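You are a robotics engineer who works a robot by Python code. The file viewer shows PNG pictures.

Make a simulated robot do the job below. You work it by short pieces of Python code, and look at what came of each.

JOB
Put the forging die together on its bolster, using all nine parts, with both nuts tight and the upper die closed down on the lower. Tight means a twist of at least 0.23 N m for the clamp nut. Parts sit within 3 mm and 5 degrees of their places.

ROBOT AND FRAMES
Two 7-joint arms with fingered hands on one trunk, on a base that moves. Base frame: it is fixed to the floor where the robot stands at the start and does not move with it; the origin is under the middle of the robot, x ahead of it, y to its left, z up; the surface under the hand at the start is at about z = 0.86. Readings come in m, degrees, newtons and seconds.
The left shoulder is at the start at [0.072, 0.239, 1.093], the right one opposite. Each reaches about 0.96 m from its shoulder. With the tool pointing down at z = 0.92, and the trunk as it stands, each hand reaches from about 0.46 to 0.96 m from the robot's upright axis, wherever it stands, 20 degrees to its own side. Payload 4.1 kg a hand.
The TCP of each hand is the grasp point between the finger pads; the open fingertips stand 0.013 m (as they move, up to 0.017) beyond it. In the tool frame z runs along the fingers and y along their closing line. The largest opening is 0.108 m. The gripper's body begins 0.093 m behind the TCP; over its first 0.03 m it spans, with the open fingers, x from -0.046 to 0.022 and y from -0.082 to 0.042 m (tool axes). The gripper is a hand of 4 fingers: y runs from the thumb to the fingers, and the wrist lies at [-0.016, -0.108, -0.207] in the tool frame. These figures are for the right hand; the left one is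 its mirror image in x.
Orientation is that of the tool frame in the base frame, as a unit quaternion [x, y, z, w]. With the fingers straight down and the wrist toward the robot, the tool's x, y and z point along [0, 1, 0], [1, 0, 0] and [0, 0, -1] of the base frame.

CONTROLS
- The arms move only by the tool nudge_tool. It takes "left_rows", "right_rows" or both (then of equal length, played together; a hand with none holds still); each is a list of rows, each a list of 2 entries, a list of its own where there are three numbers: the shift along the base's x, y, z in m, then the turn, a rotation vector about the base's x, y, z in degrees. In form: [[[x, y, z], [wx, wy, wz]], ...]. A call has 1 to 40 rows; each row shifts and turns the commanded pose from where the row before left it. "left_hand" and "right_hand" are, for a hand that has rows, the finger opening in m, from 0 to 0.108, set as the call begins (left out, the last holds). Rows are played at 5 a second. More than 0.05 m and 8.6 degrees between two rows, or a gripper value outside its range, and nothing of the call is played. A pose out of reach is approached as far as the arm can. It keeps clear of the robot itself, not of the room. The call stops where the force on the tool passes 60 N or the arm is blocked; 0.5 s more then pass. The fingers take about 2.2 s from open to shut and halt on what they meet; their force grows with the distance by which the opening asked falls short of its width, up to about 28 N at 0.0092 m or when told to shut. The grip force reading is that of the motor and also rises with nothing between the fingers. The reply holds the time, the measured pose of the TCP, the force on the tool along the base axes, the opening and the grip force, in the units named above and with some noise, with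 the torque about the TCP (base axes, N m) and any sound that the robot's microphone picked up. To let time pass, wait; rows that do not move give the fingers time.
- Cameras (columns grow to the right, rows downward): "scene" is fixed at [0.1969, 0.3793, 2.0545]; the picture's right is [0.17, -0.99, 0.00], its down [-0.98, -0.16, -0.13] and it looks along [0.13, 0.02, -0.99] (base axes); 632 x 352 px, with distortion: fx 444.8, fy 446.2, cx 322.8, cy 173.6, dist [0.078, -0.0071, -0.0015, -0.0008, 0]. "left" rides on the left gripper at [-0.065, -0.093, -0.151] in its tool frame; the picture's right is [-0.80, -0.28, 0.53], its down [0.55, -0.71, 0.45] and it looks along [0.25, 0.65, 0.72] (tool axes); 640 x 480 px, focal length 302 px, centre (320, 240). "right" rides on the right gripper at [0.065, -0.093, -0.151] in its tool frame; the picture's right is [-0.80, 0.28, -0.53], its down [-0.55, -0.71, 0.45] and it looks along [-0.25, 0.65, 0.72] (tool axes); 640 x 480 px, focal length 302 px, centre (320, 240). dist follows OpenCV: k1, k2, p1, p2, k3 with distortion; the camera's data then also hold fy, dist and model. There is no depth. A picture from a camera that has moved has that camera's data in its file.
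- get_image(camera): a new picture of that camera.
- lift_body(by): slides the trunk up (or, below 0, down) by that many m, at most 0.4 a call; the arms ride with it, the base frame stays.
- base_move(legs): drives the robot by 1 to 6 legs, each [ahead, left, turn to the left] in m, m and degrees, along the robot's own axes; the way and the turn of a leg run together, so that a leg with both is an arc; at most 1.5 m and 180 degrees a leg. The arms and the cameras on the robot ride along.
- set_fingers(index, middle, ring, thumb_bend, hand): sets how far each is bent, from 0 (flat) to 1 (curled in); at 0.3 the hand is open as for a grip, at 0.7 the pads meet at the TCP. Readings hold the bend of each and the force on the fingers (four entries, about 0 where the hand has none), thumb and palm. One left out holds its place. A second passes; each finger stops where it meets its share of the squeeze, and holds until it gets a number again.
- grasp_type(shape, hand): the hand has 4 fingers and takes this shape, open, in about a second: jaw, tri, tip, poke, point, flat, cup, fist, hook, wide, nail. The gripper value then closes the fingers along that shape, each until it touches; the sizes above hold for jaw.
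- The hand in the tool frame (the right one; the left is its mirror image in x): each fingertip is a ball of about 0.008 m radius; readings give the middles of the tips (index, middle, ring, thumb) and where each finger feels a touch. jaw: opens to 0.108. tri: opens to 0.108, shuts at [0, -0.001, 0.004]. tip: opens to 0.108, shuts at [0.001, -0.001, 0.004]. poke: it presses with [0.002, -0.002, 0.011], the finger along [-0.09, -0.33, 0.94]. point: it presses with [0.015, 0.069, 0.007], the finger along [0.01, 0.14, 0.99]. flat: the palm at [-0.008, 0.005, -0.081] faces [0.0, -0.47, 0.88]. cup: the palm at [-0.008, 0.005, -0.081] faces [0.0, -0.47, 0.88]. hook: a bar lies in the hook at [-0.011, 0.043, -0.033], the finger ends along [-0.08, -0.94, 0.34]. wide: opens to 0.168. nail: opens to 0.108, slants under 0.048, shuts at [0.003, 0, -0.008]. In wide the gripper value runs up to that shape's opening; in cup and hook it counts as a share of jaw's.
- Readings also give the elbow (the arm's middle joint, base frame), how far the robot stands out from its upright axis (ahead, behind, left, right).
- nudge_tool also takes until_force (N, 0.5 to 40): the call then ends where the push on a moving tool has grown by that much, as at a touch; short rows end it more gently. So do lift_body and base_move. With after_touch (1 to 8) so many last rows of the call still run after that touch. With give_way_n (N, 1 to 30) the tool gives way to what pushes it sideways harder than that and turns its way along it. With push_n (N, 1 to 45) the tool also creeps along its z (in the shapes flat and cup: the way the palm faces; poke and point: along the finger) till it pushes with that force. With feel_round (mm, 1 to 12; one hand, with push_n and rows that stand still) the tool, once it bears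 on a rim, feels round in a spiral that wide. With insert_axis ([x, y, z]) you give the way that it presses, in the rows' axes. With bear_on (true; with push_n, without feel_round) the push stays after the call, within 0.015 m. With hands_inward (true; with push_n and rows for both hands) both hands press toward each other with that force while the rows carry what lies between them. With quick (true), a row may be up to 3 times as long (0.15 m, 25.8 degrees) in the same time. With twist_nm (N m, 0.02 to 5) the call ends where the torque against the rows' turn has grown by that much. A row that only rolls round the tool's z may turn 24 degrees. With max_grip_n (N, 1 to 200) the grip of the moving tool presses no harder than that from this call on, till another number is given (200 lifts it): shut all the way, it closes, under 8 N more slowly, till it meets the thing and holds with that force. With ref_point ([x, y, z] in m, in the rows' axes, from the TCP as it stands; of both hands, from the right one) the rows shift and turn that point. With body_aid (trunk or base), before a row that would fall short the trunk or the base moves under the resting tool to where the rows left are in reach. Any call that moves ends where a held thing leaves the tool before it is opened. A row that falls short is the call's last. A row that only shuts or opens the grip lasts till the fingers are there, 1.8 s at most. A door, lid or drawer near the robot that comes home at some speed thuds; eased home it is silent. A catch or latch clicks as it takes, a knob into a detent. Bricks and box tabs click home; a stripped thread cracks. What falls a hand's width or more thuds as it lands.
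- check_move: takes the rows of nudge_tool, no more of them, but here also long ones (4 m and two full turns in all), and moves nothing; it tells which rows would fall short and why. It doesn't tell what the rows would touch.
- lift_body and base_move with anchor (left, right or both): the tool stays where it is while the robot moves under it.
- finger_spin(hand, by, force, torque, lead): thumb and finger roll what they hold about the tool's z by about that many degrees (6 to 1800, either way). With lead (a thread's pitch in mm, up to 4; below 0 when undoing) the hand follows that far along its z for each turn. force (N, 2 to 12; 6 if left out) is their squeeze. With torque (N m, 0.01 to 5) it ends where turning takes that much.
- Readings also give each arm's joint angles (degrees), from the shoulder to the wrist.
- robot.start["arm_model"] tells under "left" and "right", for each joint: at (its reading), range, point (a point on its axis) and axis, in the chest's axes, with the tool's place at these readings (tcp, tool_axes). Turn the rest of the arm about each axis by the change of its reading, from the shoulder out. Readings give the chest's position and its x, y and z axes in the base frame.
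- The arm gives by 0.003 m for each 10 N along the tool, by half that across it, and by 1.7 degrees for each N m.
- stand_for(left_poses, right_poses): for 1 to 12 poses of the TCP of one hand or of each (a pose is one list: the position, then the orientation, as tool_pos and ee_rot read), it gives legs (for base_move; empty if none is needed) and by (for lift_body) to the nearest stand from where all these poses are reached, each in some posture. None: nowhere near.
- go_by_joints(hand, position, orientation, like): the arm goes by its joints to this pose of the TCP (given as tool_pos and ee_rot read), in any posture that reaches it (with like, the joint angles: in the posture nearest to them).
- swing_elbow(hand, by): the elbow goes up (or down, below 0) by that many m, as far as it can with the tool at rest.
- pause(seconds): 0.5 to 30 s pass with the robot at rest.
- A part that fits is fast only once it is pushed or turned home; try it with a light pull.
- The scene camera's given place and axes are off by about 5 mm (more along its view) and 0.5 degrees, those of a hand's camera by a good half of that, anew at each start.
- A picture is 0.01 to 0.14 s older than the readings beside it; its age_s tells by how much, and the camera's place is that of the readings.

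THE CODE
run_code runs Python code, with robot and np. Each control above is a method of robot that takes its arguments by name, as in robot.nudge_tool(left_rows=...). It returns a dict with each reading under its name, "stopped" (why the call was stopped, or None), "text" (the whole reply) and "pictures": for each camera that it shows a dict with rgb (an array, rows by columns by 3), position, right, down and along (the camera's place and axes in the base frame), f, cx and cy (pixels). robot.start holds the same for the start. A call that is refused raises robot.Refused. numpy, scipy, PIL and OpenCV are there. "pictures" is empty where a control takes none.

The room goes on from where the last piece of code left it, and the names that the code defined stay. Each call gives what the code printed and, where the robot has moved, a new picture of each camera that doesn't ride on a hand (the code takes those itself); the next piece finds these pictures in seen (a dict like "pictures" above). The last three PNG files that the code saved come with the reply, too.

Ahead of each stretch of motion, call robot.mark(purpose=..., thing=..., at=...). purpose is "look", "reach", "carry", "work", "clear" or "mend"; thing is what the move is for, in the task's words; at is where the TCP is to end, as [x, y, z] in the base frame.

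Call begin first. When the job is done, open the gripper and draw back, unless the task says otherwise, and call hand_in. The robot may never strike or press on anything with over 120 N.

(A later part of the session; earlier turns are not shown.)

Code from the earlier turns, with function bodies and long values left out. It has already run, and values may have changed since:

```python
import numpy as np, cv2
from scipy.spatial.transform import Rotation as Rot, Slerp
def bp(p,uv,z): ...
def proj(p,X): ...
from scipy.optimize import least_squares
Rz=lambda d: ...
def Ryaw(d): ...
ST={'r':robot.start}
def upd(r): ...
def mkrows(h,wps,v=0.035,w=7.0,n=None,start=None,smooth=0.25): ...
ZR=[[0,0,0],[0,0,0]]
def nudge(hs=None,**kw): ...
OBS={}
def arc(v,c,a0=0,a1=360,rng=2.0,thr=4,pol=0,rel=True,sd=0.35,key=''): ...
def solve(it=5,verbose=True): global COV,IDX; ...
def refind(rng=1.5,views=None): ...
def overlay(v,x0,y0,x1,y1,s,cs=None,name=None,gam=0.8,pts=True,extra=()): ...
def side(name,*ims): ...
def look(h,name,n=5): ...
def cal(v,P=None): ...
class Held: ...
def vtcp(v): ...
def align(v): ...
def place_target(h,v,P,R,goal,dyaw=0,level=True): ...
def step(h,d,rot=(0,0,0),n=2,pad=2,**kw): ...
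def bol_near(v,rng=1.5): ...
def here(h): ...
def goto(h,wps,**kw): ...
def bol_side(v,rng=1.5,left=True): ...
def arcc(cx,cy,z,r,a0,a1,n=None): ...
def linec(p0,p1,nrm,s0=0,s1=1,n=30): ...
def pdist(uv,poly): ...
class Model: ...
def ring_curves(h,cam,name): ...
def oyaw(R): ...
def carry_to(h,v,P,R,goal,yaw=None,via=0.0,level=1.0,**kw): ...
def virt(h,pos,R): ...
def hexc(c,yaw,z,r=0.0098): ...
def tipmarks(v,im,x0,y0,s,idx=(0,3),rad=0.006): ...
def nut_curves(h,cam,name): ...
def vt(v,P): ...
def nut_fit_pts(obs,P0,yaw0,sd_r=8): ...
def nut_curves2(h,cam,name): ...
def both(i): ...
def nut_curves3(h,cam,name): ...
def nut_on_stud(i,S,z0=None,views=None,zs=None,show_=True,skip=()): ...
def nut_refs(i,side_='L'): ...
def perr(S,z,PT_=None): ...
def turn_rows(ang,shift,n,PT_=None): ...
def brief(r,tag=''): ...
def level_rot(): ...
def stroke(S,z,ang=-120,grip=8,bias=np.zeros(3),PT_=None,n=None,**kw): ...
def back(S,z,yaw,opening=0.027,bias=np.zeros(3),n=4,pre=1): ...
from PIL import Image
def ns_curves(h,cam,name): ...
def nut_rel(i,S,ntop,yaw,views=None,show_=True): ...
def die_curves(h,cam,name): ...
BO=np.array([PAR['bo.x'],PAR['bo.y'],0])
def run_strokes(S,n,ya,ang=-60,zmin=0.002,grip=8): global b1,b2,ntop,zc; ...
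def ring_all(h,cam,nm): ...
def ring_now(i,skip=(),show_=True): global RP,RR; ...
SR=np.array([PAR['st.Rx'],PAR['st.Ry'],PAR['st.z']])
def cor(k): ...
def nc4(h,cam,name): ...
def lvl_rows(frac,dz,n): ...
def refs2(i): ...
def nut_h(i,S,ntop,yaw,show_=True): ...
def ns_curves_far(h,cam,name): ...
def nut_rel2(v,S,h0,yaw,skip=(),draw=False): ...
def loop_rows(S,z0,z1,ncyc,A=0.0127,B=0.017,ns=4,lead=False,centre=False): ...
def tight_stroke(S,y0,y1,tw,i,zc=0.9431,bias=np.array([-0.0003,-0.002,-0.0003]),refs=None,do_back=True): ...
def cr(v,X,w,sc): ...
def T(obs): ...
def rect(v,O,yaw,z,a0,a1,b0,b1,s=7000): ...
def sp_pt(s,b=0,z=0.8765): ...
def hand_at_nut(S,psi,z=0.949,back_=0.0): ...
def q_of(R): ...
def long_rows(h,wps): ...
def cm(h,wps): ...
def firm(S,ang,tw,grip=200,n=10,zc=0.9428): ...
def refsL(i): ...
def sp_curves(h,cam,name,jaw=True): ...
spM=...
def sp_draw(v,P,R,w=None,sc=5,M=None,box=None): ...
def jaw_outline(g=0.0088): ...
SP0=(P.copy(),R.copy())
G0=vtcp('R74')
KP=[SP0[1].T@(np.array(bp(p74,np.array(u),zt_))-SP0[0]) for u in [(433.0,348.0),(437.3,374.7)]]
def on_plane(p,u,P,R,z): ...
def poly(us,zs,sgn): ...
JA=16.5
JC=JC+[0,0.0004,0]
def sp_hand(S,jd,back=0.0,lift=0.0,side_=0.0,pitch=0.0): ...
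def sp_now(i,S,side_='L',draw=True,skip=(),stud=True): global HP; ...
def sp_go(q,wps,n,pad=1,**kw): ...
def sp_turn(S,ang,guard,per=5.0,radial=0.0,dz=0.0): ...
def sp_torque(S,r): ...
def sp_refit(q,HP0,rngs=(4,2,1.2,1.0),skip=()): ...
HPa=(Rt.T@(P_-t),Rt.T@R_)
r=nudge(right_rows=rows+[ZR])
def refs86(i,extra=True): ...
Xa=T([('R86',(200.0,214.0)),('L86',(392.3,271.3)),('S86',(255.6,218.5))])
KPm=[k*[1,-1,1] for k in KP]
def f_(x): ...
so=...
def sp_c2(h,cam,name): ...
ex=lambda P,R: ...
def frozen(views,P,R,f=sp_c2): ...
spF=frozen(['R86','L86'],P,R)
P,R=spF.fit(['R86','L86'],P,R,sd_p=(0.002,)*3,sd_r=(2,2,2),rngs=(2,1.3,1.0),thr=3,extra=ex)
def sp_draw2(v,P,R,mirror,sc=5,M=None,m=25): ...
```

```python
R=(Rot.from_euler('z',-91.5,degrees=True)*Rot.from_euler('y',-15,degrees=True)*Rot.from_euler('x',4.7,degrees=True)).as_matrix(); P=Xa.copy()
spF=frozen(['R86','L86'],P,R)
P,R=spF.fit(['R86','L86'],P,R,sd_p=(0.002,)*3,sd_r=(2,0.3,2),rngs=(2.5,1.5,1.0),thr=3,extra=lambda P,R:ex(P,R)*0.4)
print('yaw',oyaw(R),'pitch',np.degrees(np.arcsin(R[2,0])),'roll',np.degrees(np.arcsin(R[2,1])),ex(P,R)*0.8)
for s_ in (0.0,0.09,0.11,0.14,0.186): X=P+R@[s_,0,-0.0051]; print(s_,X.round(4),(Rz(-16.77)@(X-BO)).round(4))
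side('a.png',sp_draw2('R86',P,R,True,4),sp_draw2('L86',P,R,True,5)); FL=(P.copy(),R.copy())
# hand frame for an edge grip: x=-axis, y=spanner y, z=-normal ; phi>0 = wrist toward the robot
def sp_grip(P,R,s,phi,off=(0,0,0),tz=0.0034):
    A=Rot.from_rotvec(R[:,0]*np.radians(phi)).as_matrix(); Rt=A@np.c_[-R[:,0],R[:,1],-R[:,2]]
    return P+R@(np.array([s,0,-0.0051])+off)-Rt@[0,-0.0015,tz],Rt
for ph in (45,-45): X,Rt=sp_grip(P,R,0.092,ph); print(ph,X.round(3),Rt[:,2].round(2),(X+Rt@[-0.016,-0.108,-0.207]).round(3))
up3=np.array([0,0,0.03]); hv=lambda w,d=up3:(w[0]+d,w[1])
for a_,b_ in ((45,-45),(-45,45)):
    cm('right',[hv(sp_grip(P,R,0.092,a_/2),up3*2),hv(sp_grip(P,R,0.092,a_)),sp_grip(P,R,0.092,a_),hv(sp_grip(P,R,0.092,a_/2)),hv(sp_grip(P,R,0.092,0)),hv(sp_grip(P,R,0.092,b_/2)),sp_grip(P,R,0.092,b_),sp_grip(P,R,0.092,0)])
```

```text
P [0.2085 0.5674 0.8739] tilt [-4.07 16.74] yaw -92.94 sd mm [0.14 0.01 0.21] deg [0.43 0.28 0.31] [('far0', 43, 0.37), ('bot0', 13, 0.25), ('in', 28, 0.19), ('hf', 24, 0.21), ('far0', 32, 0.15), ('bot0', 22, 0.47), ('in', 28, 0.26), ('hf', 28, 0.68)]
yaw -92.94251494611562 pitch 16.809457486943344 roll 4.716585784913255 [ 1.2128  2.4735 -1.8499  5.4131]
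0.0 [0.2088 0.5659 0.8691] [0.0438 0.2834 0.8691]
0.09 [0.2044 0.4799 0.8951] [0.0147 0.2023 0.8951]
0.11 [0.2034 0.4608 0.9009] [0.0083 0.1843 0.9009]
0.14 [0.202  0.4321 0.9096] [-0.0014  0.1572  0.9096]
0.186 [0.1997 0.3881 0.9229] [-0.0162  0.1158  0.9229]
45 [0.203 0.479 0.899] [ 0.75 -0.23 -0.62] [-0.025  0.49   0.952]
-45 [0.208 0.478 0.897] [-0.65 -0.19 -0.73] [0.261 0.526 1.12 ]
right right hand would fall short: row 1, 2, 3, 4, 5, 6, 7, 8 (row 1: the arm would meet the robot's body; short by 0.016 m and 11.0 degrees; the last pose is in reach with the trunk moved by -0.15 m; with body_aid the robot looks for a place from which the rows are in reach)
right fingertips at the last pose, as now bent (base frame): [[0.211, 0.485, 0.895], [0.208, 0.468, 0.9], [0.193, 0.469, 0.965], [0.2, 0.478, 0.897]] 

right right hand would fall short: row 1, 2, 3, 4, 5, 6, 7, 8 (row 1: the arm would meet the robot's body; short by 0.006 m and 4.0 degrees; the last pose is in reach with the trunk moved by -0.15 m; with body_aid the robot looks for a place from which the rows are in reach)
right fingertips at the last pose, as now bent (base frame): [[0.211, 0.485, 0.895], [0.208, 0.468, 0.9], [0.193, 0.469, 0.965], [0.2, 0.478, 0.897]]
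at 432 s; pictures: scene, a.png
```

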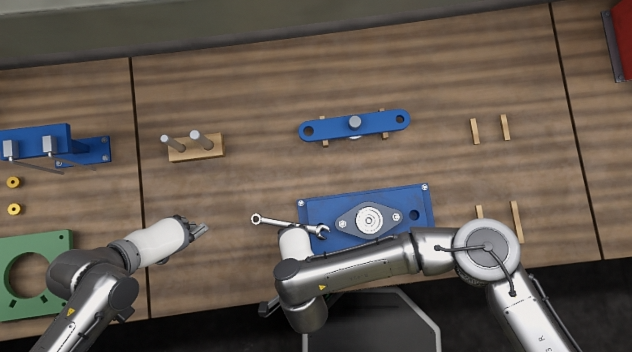

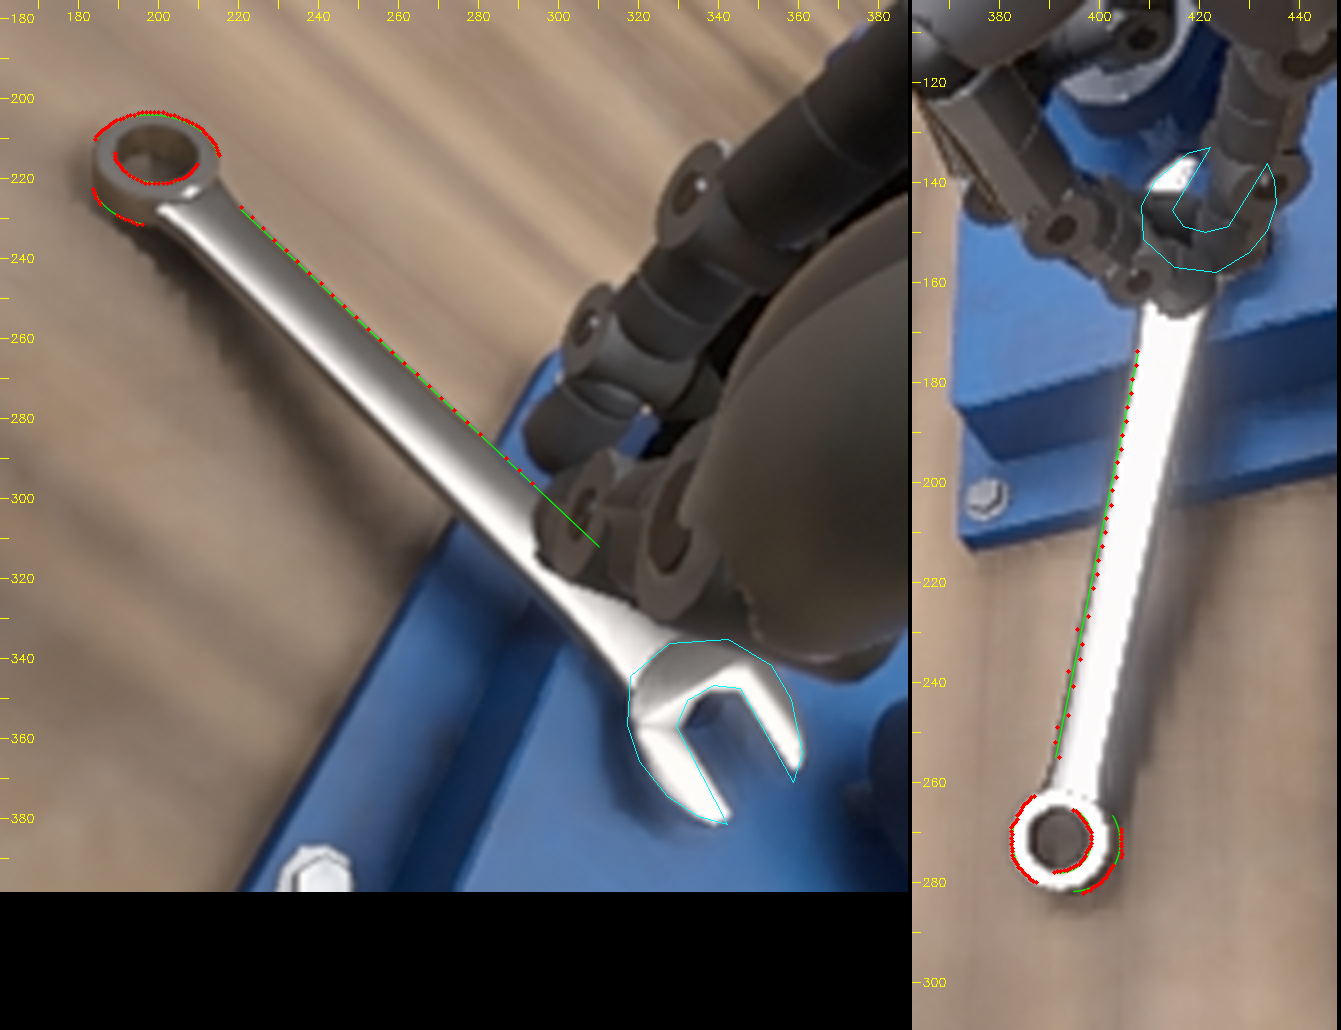

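```python
import inspect
print(spM.shape, JC, JA, FL, HPa, SP0, G0)
l,q=both(87); s=look('scene','S87')
from PIL import Image
Image.fromarray(l['rgb'].astype(np.uint8)).resize((1280,960),Image.LANCZOS).save('a.png')
Image.fromarray(q['rgb'].astype(np.uint8)).resize((1280,960),Image.LANCZOS).save('b.png')
Image.fromarray(s['rgb'].astype(np.uint8)).resize((1264,704),Image.LANCZOS).save('c.png')
```

```text
{'ro': np.float64(0.01409295656937638), 'ri': np.float64(0.009335152880710133), 'H': np.float64(0.010034471262552122), 'w': np.float64(0.008694307335361022), 'dw': np.float64(0.001015406040495989), 'zt': np.float64(-0.0026499629384273324), 'T': np.float64(0.005)} [ 0.1862  0.0026 -0.0051] 16.5 (array([0.2085, 0.5674, 0.8739]), array([[-0.0491,  0.9963, -0.071 ],
       [-0.956 , -0.0263,  0.2922],
       [ 0.2892,  0.0822,  0.9537]])) (array([ 0.0896, -0.0023, -0.0065]), array([[-0.9988,  0.0039, -0.048 ],
       [ 0.0027,  0.9997,  0.0255],
       [ 0.0481,  0.0254, -0.9985]])) (array([0.5171, 0.0841, 0.8803]), array([[ 0.2767,  0.961 ,  0.0006],
       [-0.961 ,  0.2767, -0.0005],
       [-0.0007, -0.0004,  1.    ]])) (array([ 0.5421, -0.0034,  0.8797]), array([[-0.2724,  0.9622,  0.0007],
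       [ 0.9622,  0.2724,  0.0016],
       [ 0.0014,  0.0011, -1.    ]]))
L87 tcp [0.1387 0.6662 1.0993] vs reading (mm) [ 1.9 -1.1  0.3] deg [ 0.33 -0.13 -0.03] sd 0.0
R87 tcp [0.1694 0.4512 0.9821] vs reading (mm) [ 1.6 -2.1  3. ] deg [ 0.25 -0.07  0.17] sd 0.0
at 432 s; pictures: a.png, b.png, c.png
```

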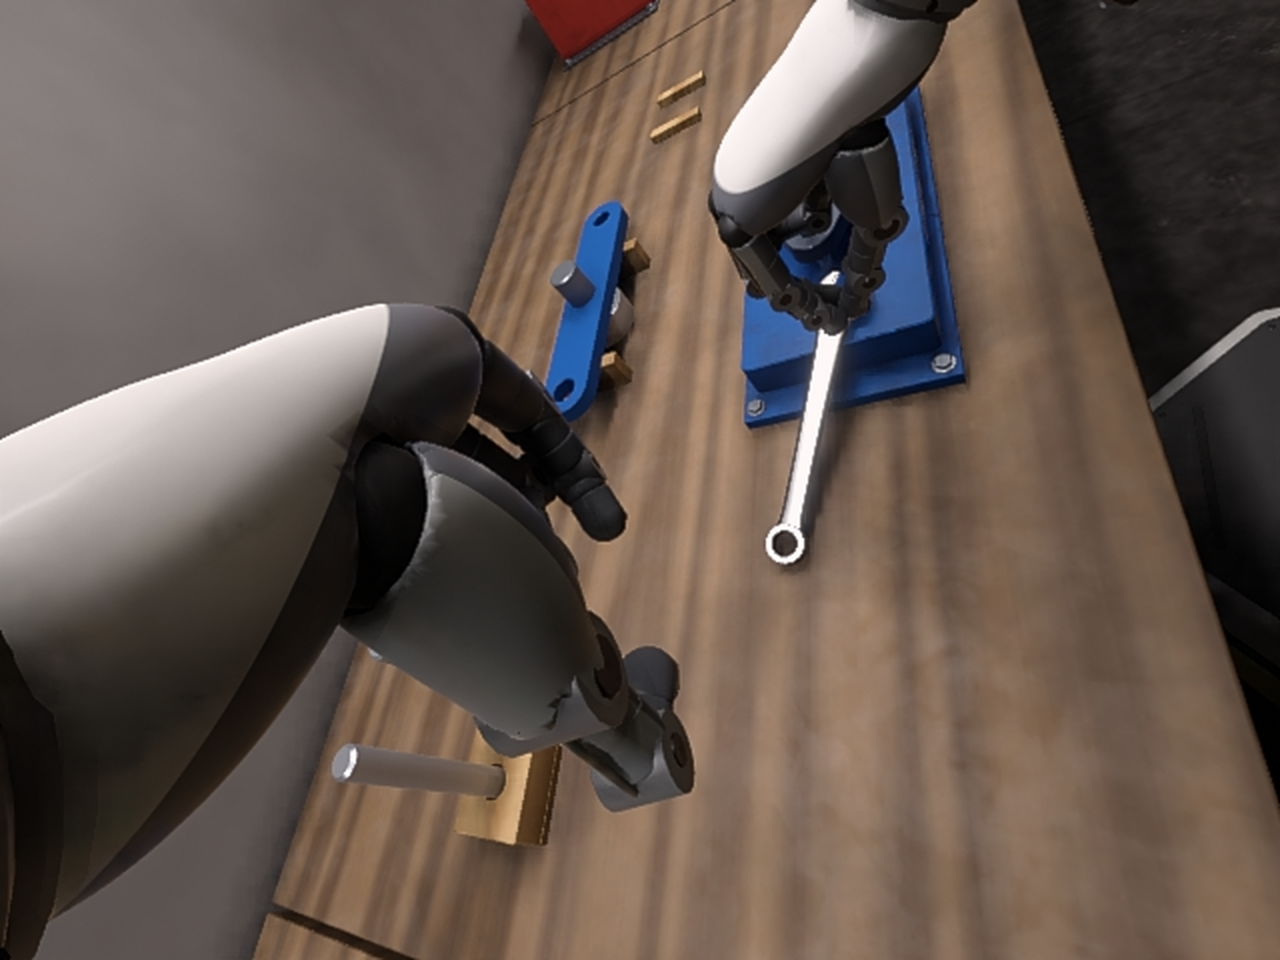

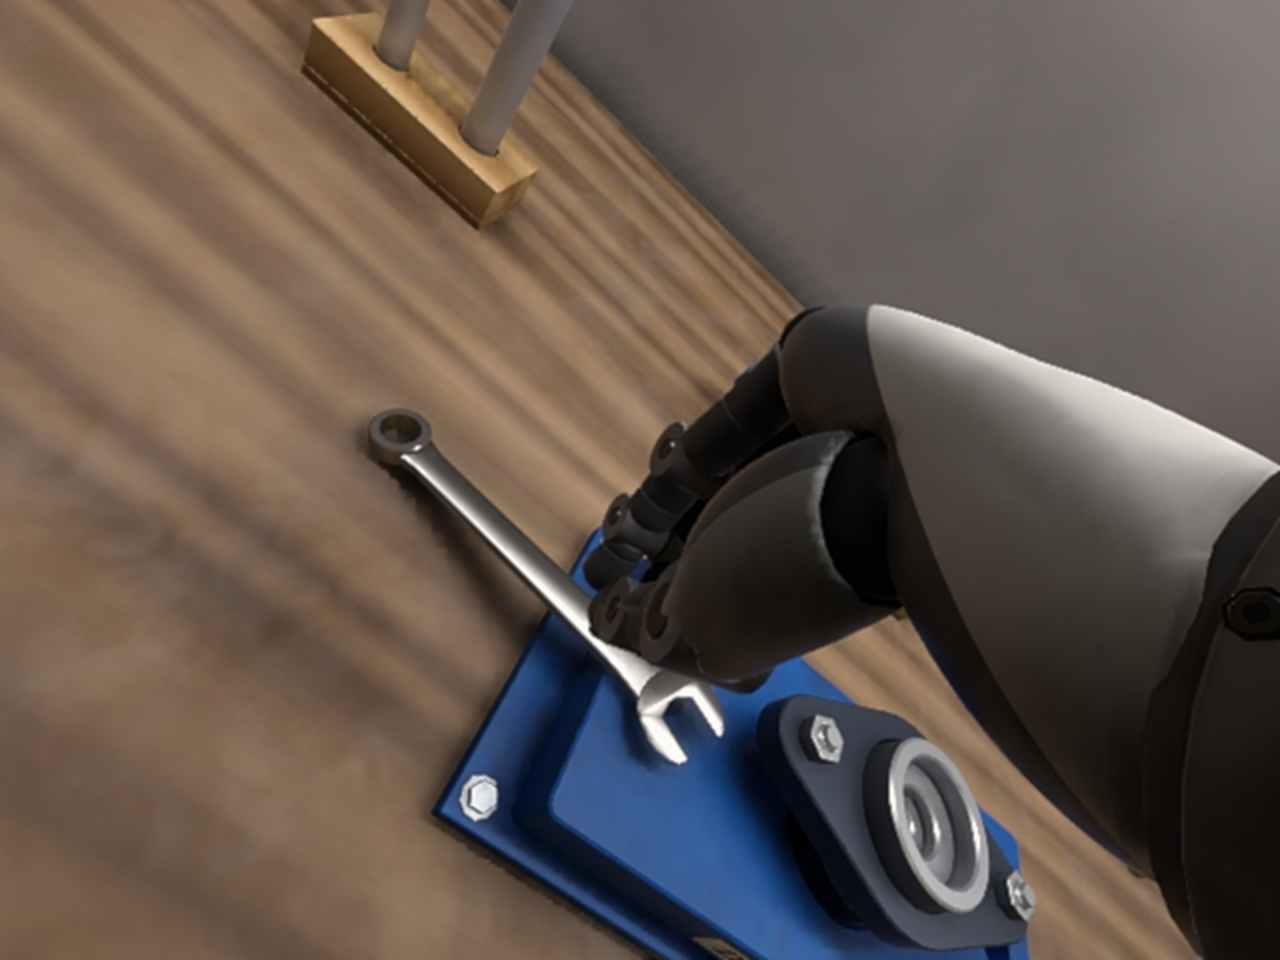

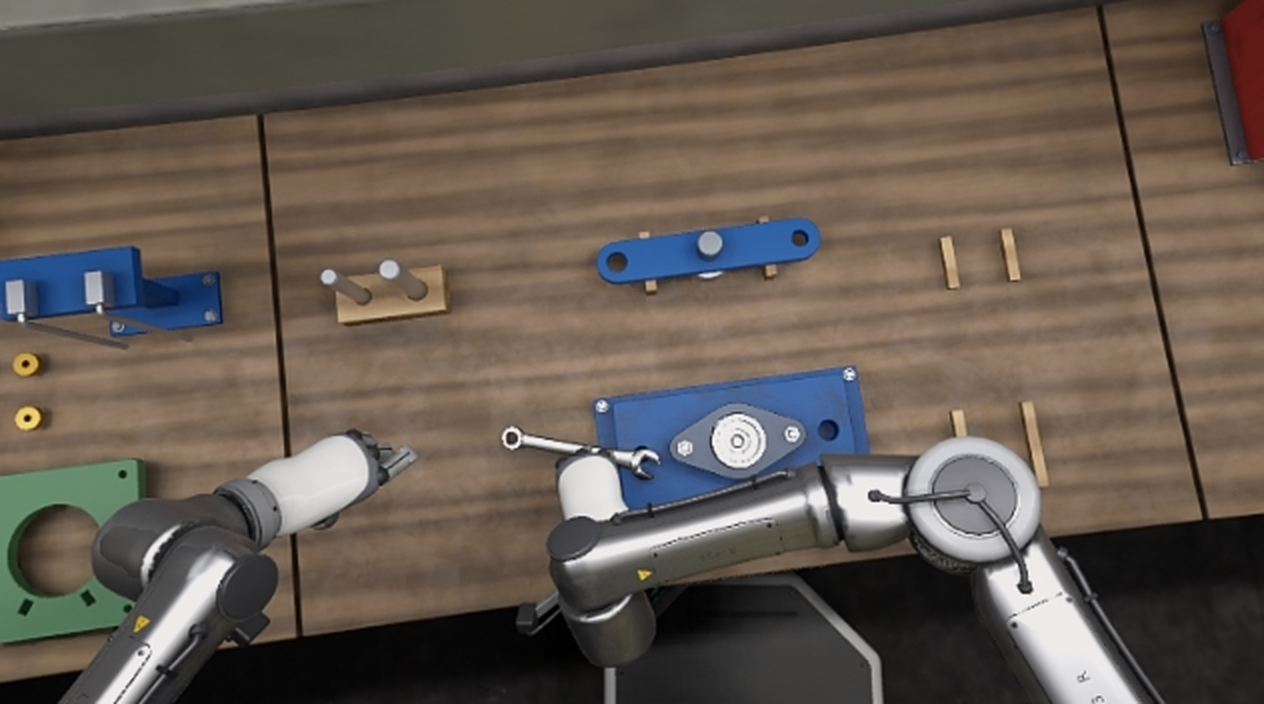

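```python
print(ST['r']['text'])
side('a.png',sp_draw2('R87',*FL,True,5) if False else sp_draw2('R86',*FL,True,5),sp_draw2('L86',*FL,True,5))
```

```text
t: 431.9
left_tool_pos: [0.1368, 0.6673, 1.099]
left_ee_rot: [0.926, 0.378, 0.001, 0.004]
left_wrist_force: [0.7, 0.0, 0.2]
left_moment: [-0.04, 0.03, -0.03]
left_opening: 0.0392
left_grasp_force: 0.1
left_shape: nail
left_bend: [0.62, 0.93, 0.95, 0.29]
left_finger forces: [0.0, 0.0, 0.1, 0.1, 0.0, 0.0]
left_fingertips: [[-0.0011, 0.0281, -0.0073], [0.0093, -0.0042, -0.0513], [0.0269, -0.0073, -0.06], [0.0013, -0.028, -0.0086]]
left_joint angles: [9.5, 105.8, -28.4, 120.4, 124.0, -35.7, -47.9]
left_elbow: [-0.2331, 0.7529, 1.4704]
right_tool_pos: [0.1678, 0.4533, 0.9791]
right_ee_rot: [0.553, 0.832, 0.009, 0.033]
right_wrist_force: [0.1, 1.1, 0.4]
right_moment: [0.01, 0.0, 0.0]
right_opening: 0.0004
right_grasp_force: 0.1
right_shape: tri
right_bend: [0.7, 0.7, 0.95, 0.69]
right_finger forces: [0.0, 0.0, 0.0, 0.0, 0.0, 0.0]
right_fingertips: [[0.0099, 0.0077, 0.004], [-0.0103, 0.0061, 0.0038], [-0.0264, -0.0074, -0.0604], [0.0008, -0.0098, 0.0031]]
right_joint angles: [78.4, -3.6, -84.3, 85.2, -146.2, 86.6, -85.3]
right_elbow: [0.2093, 0.1115, 1.2803]
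right joints allow a turn about the tool's z of: [50.0, -70.0]
trunk travel left (down, up): [-0.882, 0.058]
robot x, y, heading: [-0.2307, 0.1362, 9.8]
stands out: [0.517, 0.289, 0.693, 0.315]
chest position: [-0.2306, 0.1389, 1.3756]
chest axes: [[0.9855, 0.1699, -0.0032], [-0.1699, 0.9855, -0.0039], [0.0025, 0.0044, 1.0]]
stopped in row 5 (right hand): the held thing left the tool; the commanded pose is now the measured one
at 432 s; pictures: a.png
```

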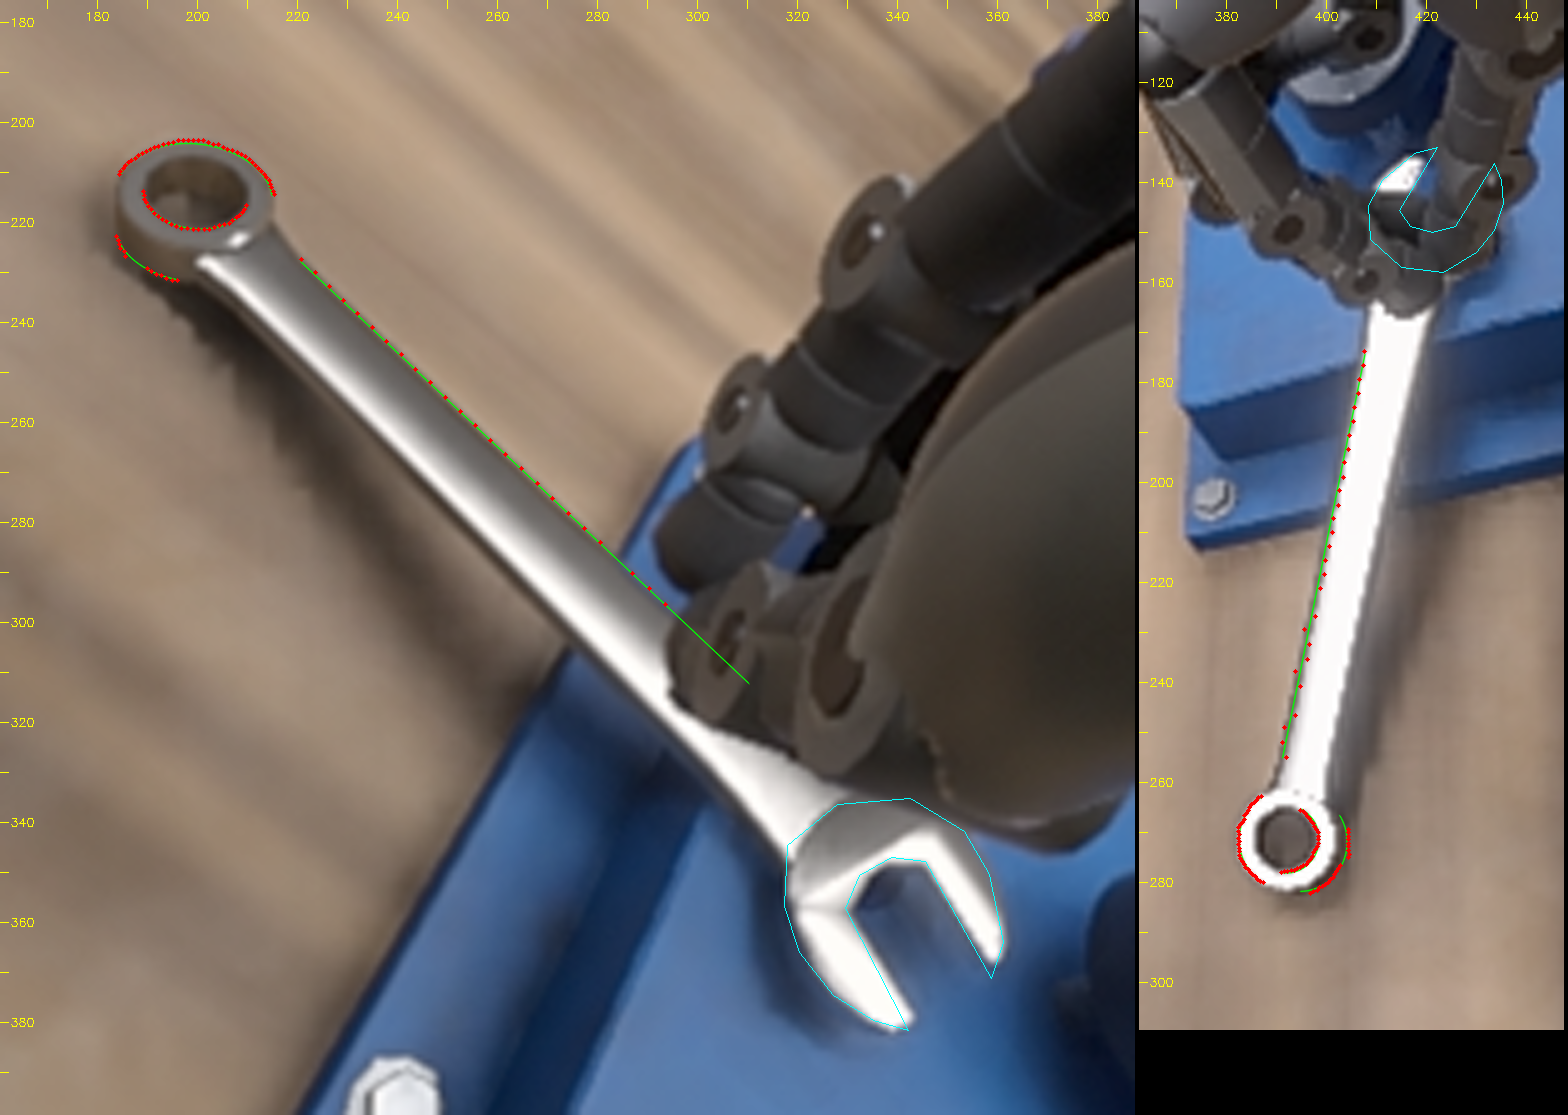

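```python
def P7(t,R): return list(map(float,t))+Rot.from_matrix(R).as_quat().tolist()
HP=HPa
gA=sp_grip(*FL,0.092,-45,(0,0,0.0065)); gB=sp_grip(*FL,0.092,45,(0,0,0.0185)); g0=sp_grip(*FL,0.092,0)
n1=sp_hand(SR,32.5,0.025,0.0); n2=sp_hand(SR,32.5,0.005); n3=sp_hand(SR,-3,0.005)
for nm,L in (('flip',[gA,gB,g0]),('A',[gA]),('B',[gB]),('0',[g0]),('all',[gA,gB,g0,n1,n2,n3,G0])):
    r=robot.stand_for(right_poses=[P7(*x) for x in L]); print('right',nm,r['text'] if r else r)
for nm,L in (('flip',[gA,gB]),('A',[gA]),('B',[gB]),('0',[g0])):
    r=robot.stand_for(left_poses=[P7(*x) for x in L]); print('left',nm,r['text'] if r else r)
print(gA,gB,n1,n3)
cm('left',[(gA[0]-gA[1][:,2]*0.05,gA[1]),gA,gB]); cm('left',[(gB[0]-gB[1][:,2]*0.05,gB[1]),gB,gA])
```

```text
right flip legs: [[0.075, 0.225, 0.0]]
by: 0.0
right A legs: [[0.15, 0.15, 0.0]]
by: 0.0
right B legs: [[-0.075, 0.15, 0.0]]
by: -0.1
right 0 legs: [[0.075, 0.075, 0.0]]
by: -0.1
right all legs: [[0.15, 0.225, 0.0]]
by: 0.0
left flip legs: []
by: 0.0
left A legs: []
by: 0.0
left B legs: []
by: 0.0
left 0 legs: []
by: 0.0
(array([0.2072, 0.4802, 0.9034]), array([[ 0.0491,  0.7547, -0.6543],
       [ 0.956 , -0.2252, -0.188 ],
       [-0.2892, -0.6162, -0.7325]])) (array([0.2014, 0.4844, 0.9165]), array([[ 0.0491,  0.6543,  0.7547],
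       [ 0.956 ,  0.188 , -0.2252],
       [-0.2892,  0.7325, -0.6162]])) (array([0.1543, 0.178 , 0.9487]), array([[-0.9612, -0.273 ,  0.0392],
       [-0.2716,  0.9617,  0.0376],
       [-0.048 ,  0.0255, -0.9985]])) (array([0.1719, 0.2504, 0.9487]), array([[-0.9403,  0.3362,  0.0538],
       [ 0.3371,  0.9414,  0.0079],
       [-0.048 ,  0.0255, -0.9985]]))
left every row is in reach
left fingertips at the last pose, as now bent (base frame): [[0.216, 0.488, 0.943], [0.162, 0.501, 0.944], [0.154, 0.52, 0.942], [0.177, 0.48, 0.902]] 

left every row is in reach
left fingertips at the last pose, as now bent (base frame): [[0.234, 0.472, 0.892], [0.239, 0.497, 0.941], [0.244, 0.516, 0.945], [0.193, 0.487, 0.928]]
at 432 s; pictures: scene
```

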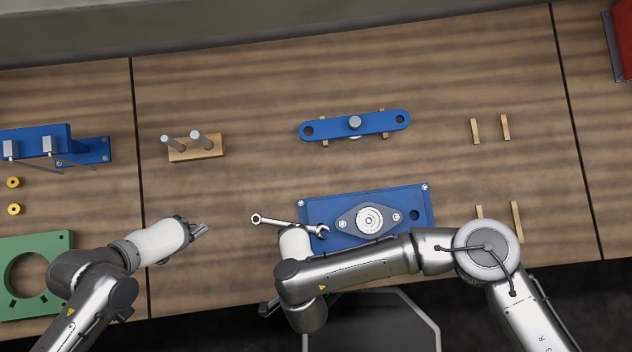

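```python
BO3=np.array([0.2487,0.2819,0.9034]); RB=Rz(16.77)
def inb(X): return RB.T@(np.array(X)-BO3)
print('corner',inb(bp(cal('R87'),(275,403),0.9034)),'ring',inb(FL[0]),'s92',inb(FL[0]+FL[1]@[0.092,0,-0.0051]),[ (inb(FL[0]+FL[1]@[s_,0,-0.0076])*1e3).round(1) for s_ in (0.13,0.14,0.15)])
def ramp(yaw,u,se):
    # spanner lying with its ring on the bench and its handle on the bolster's left edge
    E=BO3+RB@[u,0.150,0.0]
    pit=np.degrees(np.arcsin((0.9034-0.861-0.0025)/(se+0.013)))
    R=Rz(yaw)@Rot.from_euler('y',-pit,degrees=True).as_matrix()
    return E-R@[se,0,-0.0076-0.0005],R
for yw in (-65,-58,-50):
    TG=ramp(yw,-0.02,0.147); print(yw,TG[0],inb(TG[0]),np.degrees(np.arcsin(TG[1][2,0])),'jaw',inb(TG[0]+TG[1]@JC))
    gA=sp_grip(*FL,0.092,45,(0,0.001,0.0045)); gB=sp_grip(*TG,0.092,-45,(0,0,0.008)); g0=sp_grip(*TG,0.092,0)
    cm('left',[(gA[0]-gA[1][:,2]*0.05,gA[1]),gA,gB])
    cm('right',[(np.array([0.17,0.27,1.05]),Ryaw(60)),(g0[0]-g0[1][:,2]*0.05,g0[1]),g0,(g0[0]+[0,0,0.08],g0[1]),n1,n2,n3,(G0[0]+[0,0,0.1],G0[1]),G0])
```

```text
corner [-0.0668  0.148   0.    ] ring [ 0.0439  0.285  -0.0295] s92 [ 0.0141  0.2005 -0.0077] [array([  1.8, 165.6,   0.9]), array([ -1.5, 156.5,   3.8]), array([ -4.7, 147.5,   6.7])]
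-65 [0.1253 0.5506 0.8746] [-0.0407  0.2929 -0.0288] 14.440530998227498 jaw [-0.0121  0.1135  0.0127]
left every row is in reach
left fingertips at the last pose, as now bent (base frame): [[0.191, 0.476, 0.888], [0.189, 0.5, 0.938], [0.185, 0.52, 0.942], [0.151, 0.471, 0.928]] 

right every row is in reach
right fingertips at the last pose, as now bent (base frame): [[0.545, 0.005, 0.877], [0.548, -0.013, 0.877], [0.543, -0.033, 0.941], [0.536, -0.005, 0.878]] 

-58 [0.1098 0.5422 0.8746] [-0.0579  0.2893 -0.0288] 14.440530998227498 jaw [-0.0077  0.1148  0.0127]
left every row is in reach
left fingertips at the last pose, as now bent (base frame): [[0.184, 0.476, 0.888], [0.179, 0.5, 0.938], [0.172, 0.519, 0.942], [0.145, 0.466, 0.928]] 

right every row is in reach
right fingertips at the last pose, as now bent (base frame): [[0.545, 0.005, 0.877], [0.548, -0.013, 0.877], [0.543, -0.033, 0.941], [0.536, -0.005, 0.878]] 

-50 [0.0935 0.5303 0.8746] [-0.0769  0.2827 -0.0288] 14.440530998227498 jaw [-0.0029  0.1168  0.0127]
left left hand would fall short: row 3 (row 3: the arm would meet the other arm; short by 0.029 m and 49.0 degrees; another posture of the arm reaches the last pose; with body_aid the robot looks for a place from which the rows are in reach)
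left fingertips at the last pose, as now bent (base frame): [[0.176, 0.475, 0.888], [0.168, 0.498, 0.938], [0.158, 0.516, 0.942], [0.139, 0.46, 0.928]] 

right every row is in reach
right fingertips at the last pose, as now bent (base frame): [[0.544, 0.005, 0.877], [0.547, -0.013, 0.877], [0.543, -0.033, 0.941], [0.536, -0.005, 0.878]]
at 432 s; pictures: scene
```

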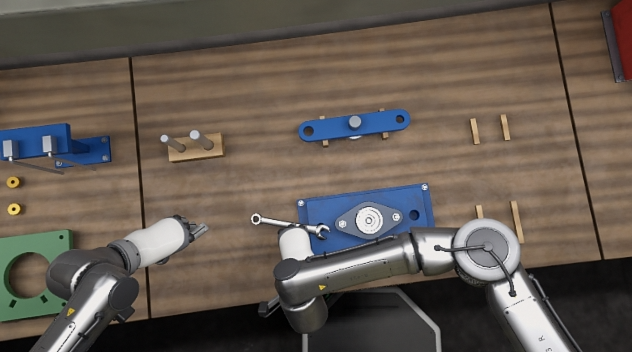

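```python
def rest(P,R):
    # ring rim on the bench, handle underside on the bolster edge
    a=np.radians(np.arange(0,360,10)); rim=P+np.c_[0.0141*np.cos(a),0.0141*np.sin(a),np.full(len(a),-0.010)]@R.T
    o=[(rim[:,2].min()-0.861)/0.0005]
    for y in (-0.007,0.007):
        A=inb(P+R@[0.13,y,-0.0076]); B=inb(P+R@[0.16,y,-0.0076]); k=(0.149-A[1])/(B[1]-A[1]); o.append((A[2]+k*(B[2]-A[2]))/0.0007)
    return np.array(o)
print(rest(*FL))
P,R=FL
for it in range(2):
    spF=frozen(['R86','L86'],P,R); P,R=spF.fit(['R86','L86'],P,R,sd_p=(0.003,)*3,sd_r=(5,5,5),rngs=(2.5,1.5,1.0),thr=3,extra=rest)
print(rest(P,R),np.degrees([R[2,0],R[2,1]]))
FL2=(P,R)
side('a.png',sp_draw2('R86',*FL2,True,5),sp_draw2('L86',*FL2,True,5))
for F in (FL,FL2): print(F[0]+F[1]@[0.092,0,-0.0051])
```

```text
[-1.6555  9.0331  8.6709]
P [0.2086 0.5674 0.8739] tilt [-4.53 14.49] yaw -91.07 sd mm [0.14 0.09 0.22] deg [0.19 0.69 0.2 ] [('far0', 43, 0.26), ('bot0', 13, 0.24), ('in', 28, 0.15), ('hf', 25, 0.2), ('far0', 33, 0.12), ('bot0', 23, 0.48), ('in', 28, 0.25), ('hf', 23, 0.65)]
P [0.2086 0.5674 0.8739] tilt [-4.46 14.47] yaw -91.05 sd mm [0.15 0.09 0.22] deg [0.18 0.68 0.19] [('far0', 43, 0.26), ('bot0', 14, 0.24), ('in', 28, 0.16), ('hf', 25, 0.18), ('far0', 32, 0.13), ('bot0', 22, 0.44), ('in', 28, 0.24), ('hf', 22, 0.61)]
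[-0.9401 -0.3222 -0.2845] [14.4351  4.5759]
[0.2043 0.478  0.8957]
[0.2074 0.4771 0.8922]
at 432 s; pictures: a.png
```

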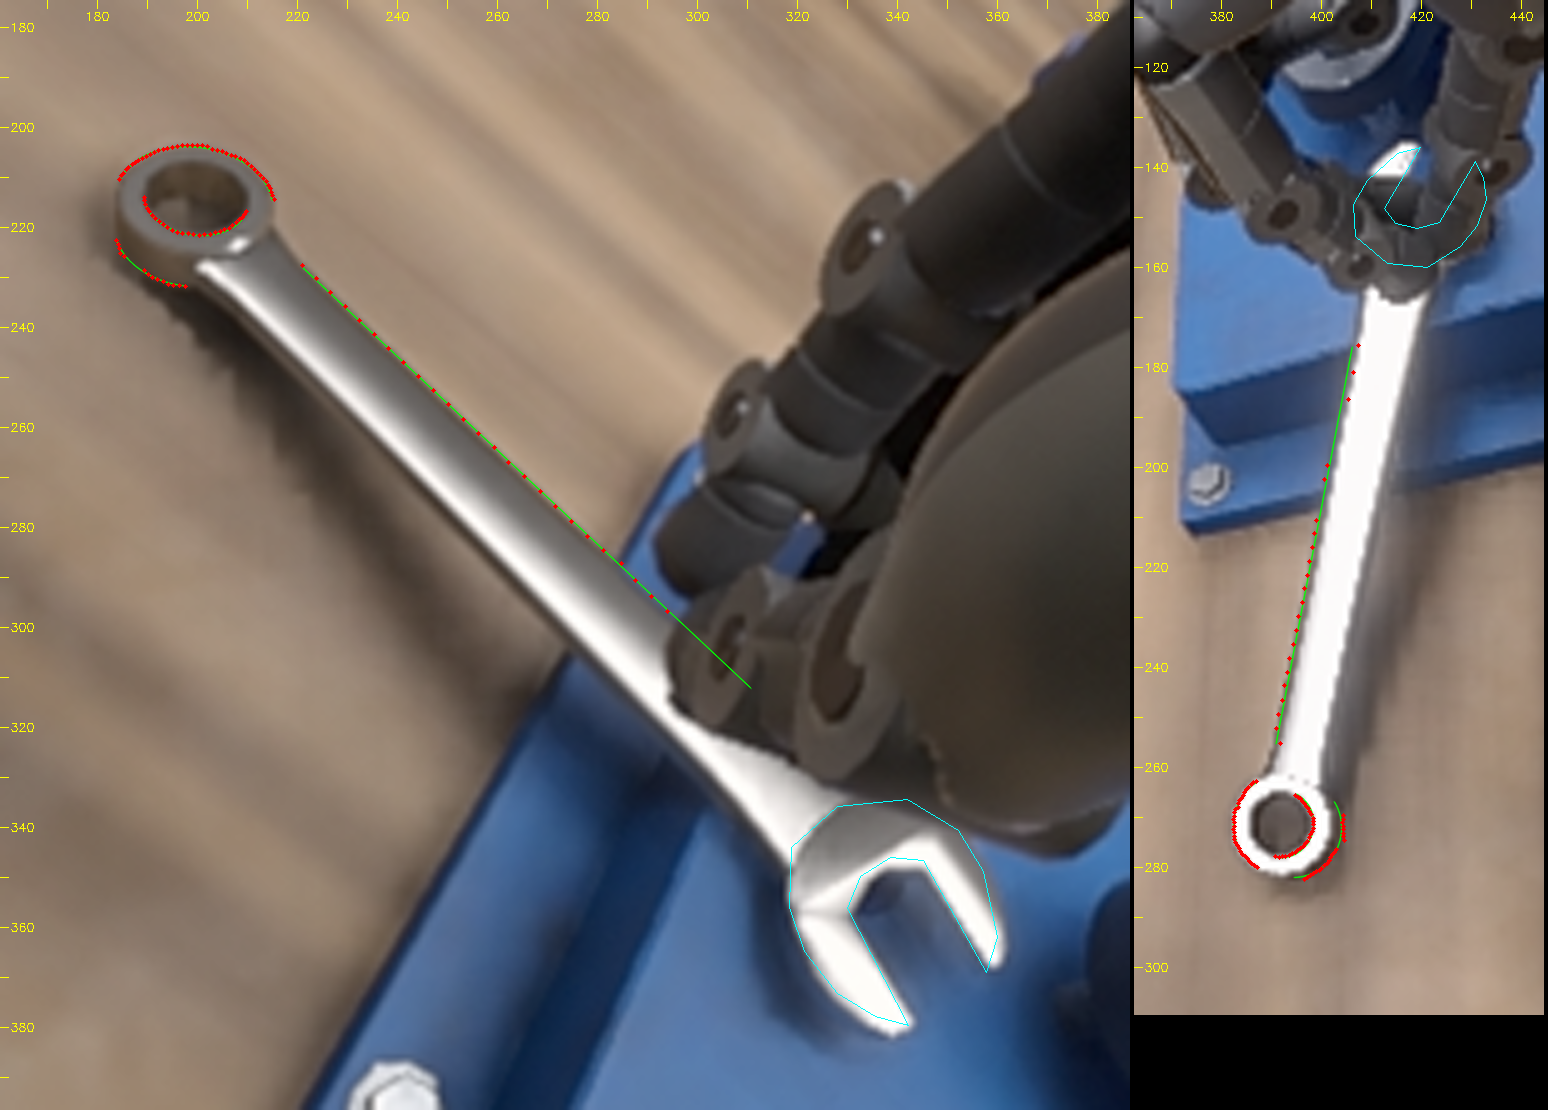

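```python
FL=FL2
gA=sp_grip(*FL,0.092,43,(0,0.001,0.0045))
pre=(gA[0]-gA[1][:,2]*0.04,gA[1])
robot.mark(purpose='mend',thing='spanner',at=gA[0].tolist())
r=upd(robot.grasp_type(shape='tri',hand='left'))
tl,Rl=here('left'); tr,Rr=here('right')
rl=mkrows('left',[(gA[0]-gA[1][:,2]*0.09+[0,0.03,0.02],Slerp([0,1],Rot.from_matrix([Rl,gA[1]]))(0.8).as_matrix()),pre],n=15,start=(tl,Rl))+[ZR]
rr=mkrows('right',[(np.array([0.17,0.27,1.05]),Ryaw(60))],n=9,start=(tr,Rr)); rr+= [ZR]*(len(rl)-len(rr))
print(max(np.linalg.norm(x[1]) for x in rl),max(np.linalg.norm(x[0]) for x in rl))
c=robot.check_move(left_rows=rl,right_rows=rr); print(c['text'])
if 'fall short' not in c['text']:
    r=nudge(left_rows=rl,right_rows=rr,left_hand=0.04,right_hand=0.036)
    l,q=both(88)
    Image.fromarray(l['rgb'].astype(np.uint8)).resize((1280,960),Image.LANCZOS).save('a.png')
    Image.fromarray(q['rgb'].astype(np.uint8)).resize((1280,960),Image.LANCZOS).save('b.png')
```

```text
5.7479132022508015 0.025852848870428102
every row is in reach
left fingertips at the last pose, as now bent (base frame): [[0.22, 0.486, 0.969], [0.22, 0.504, 0.964], [0.128, 0.521, 0.954], [0.138, 0.481, 0.88]]
right fingertips at the last pose, as now bent (base frame): [[0.165, 0.278, 1.045], [0.179, 0.266, 1.046], [0.191, 0.252, 1.119], [0.167, 0.268, 1.047]]
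t 437.4 stopped: None
left pos [0.1787, 0.4862, 0.9263] yaw 14.33 tilt [ 42.03 -10.47] F [-0.3, 0.3, 0.0] M [0.02, -0.01, -0.02] open 0.0411 grip 0.0
   ff [0.1, 0.0, 0.0, 0.0, 0.1, 0.1] tips [[-0.0098, 0.0282, 0.0035], [0.0101, 0.0278, 0.0044], [0.0269, -0.0073, -0.06], [0.0017, -0.0276, 0.003]] 
   q [-1.9, 63.8, -53.9, 125.2, 110.6, 48.2, -52.4] elbow [-0.2525, 0.7073, 1.1846]
right pos [0.1695, 0.2717, 1.0507] yaw 59.73 tilt [ 0.11 -0.03] F [0.3, -0.2, -0.3] M [0.04, 0.0, 0.0] open 0.0369 grip 0.0
   ff [0.1, 0.0, 0.1, 0.1, 0.1, 0.1] tips [[0.0095, 0.0246, 0.0042], [-0.0093, 0.0257, 0.0044], [-0.0268, -0.0067, -0.0599], [-0.0024, -0.0262, 0.0034]] 
   q [83.8, 33.6, -88.4, 121.7, -135.4, 58.9, -110.3] elbow [0.2774, -0.1033, 1.3807]
  | left joints allow a turn about the tool's z of: [330.0, -80.0]
  | right joints allow a turn about the tool's z of: [320.0, -30.0]
L88 tcp [0.1763 0.4858 0.9246] vs reading (mm) [-2.4 -0.4 -1.7] deg [ 0.1  -0.08  0.05] sd 0.0
R88 tcp [0.1705 0.2712 1.0508] vs reading (mm) [ 1.  -0.5  0.1] deg [-0.1   0.1  -0.02] sd 0.0
at 437 s; pictures: scene, a.png, b.png
```

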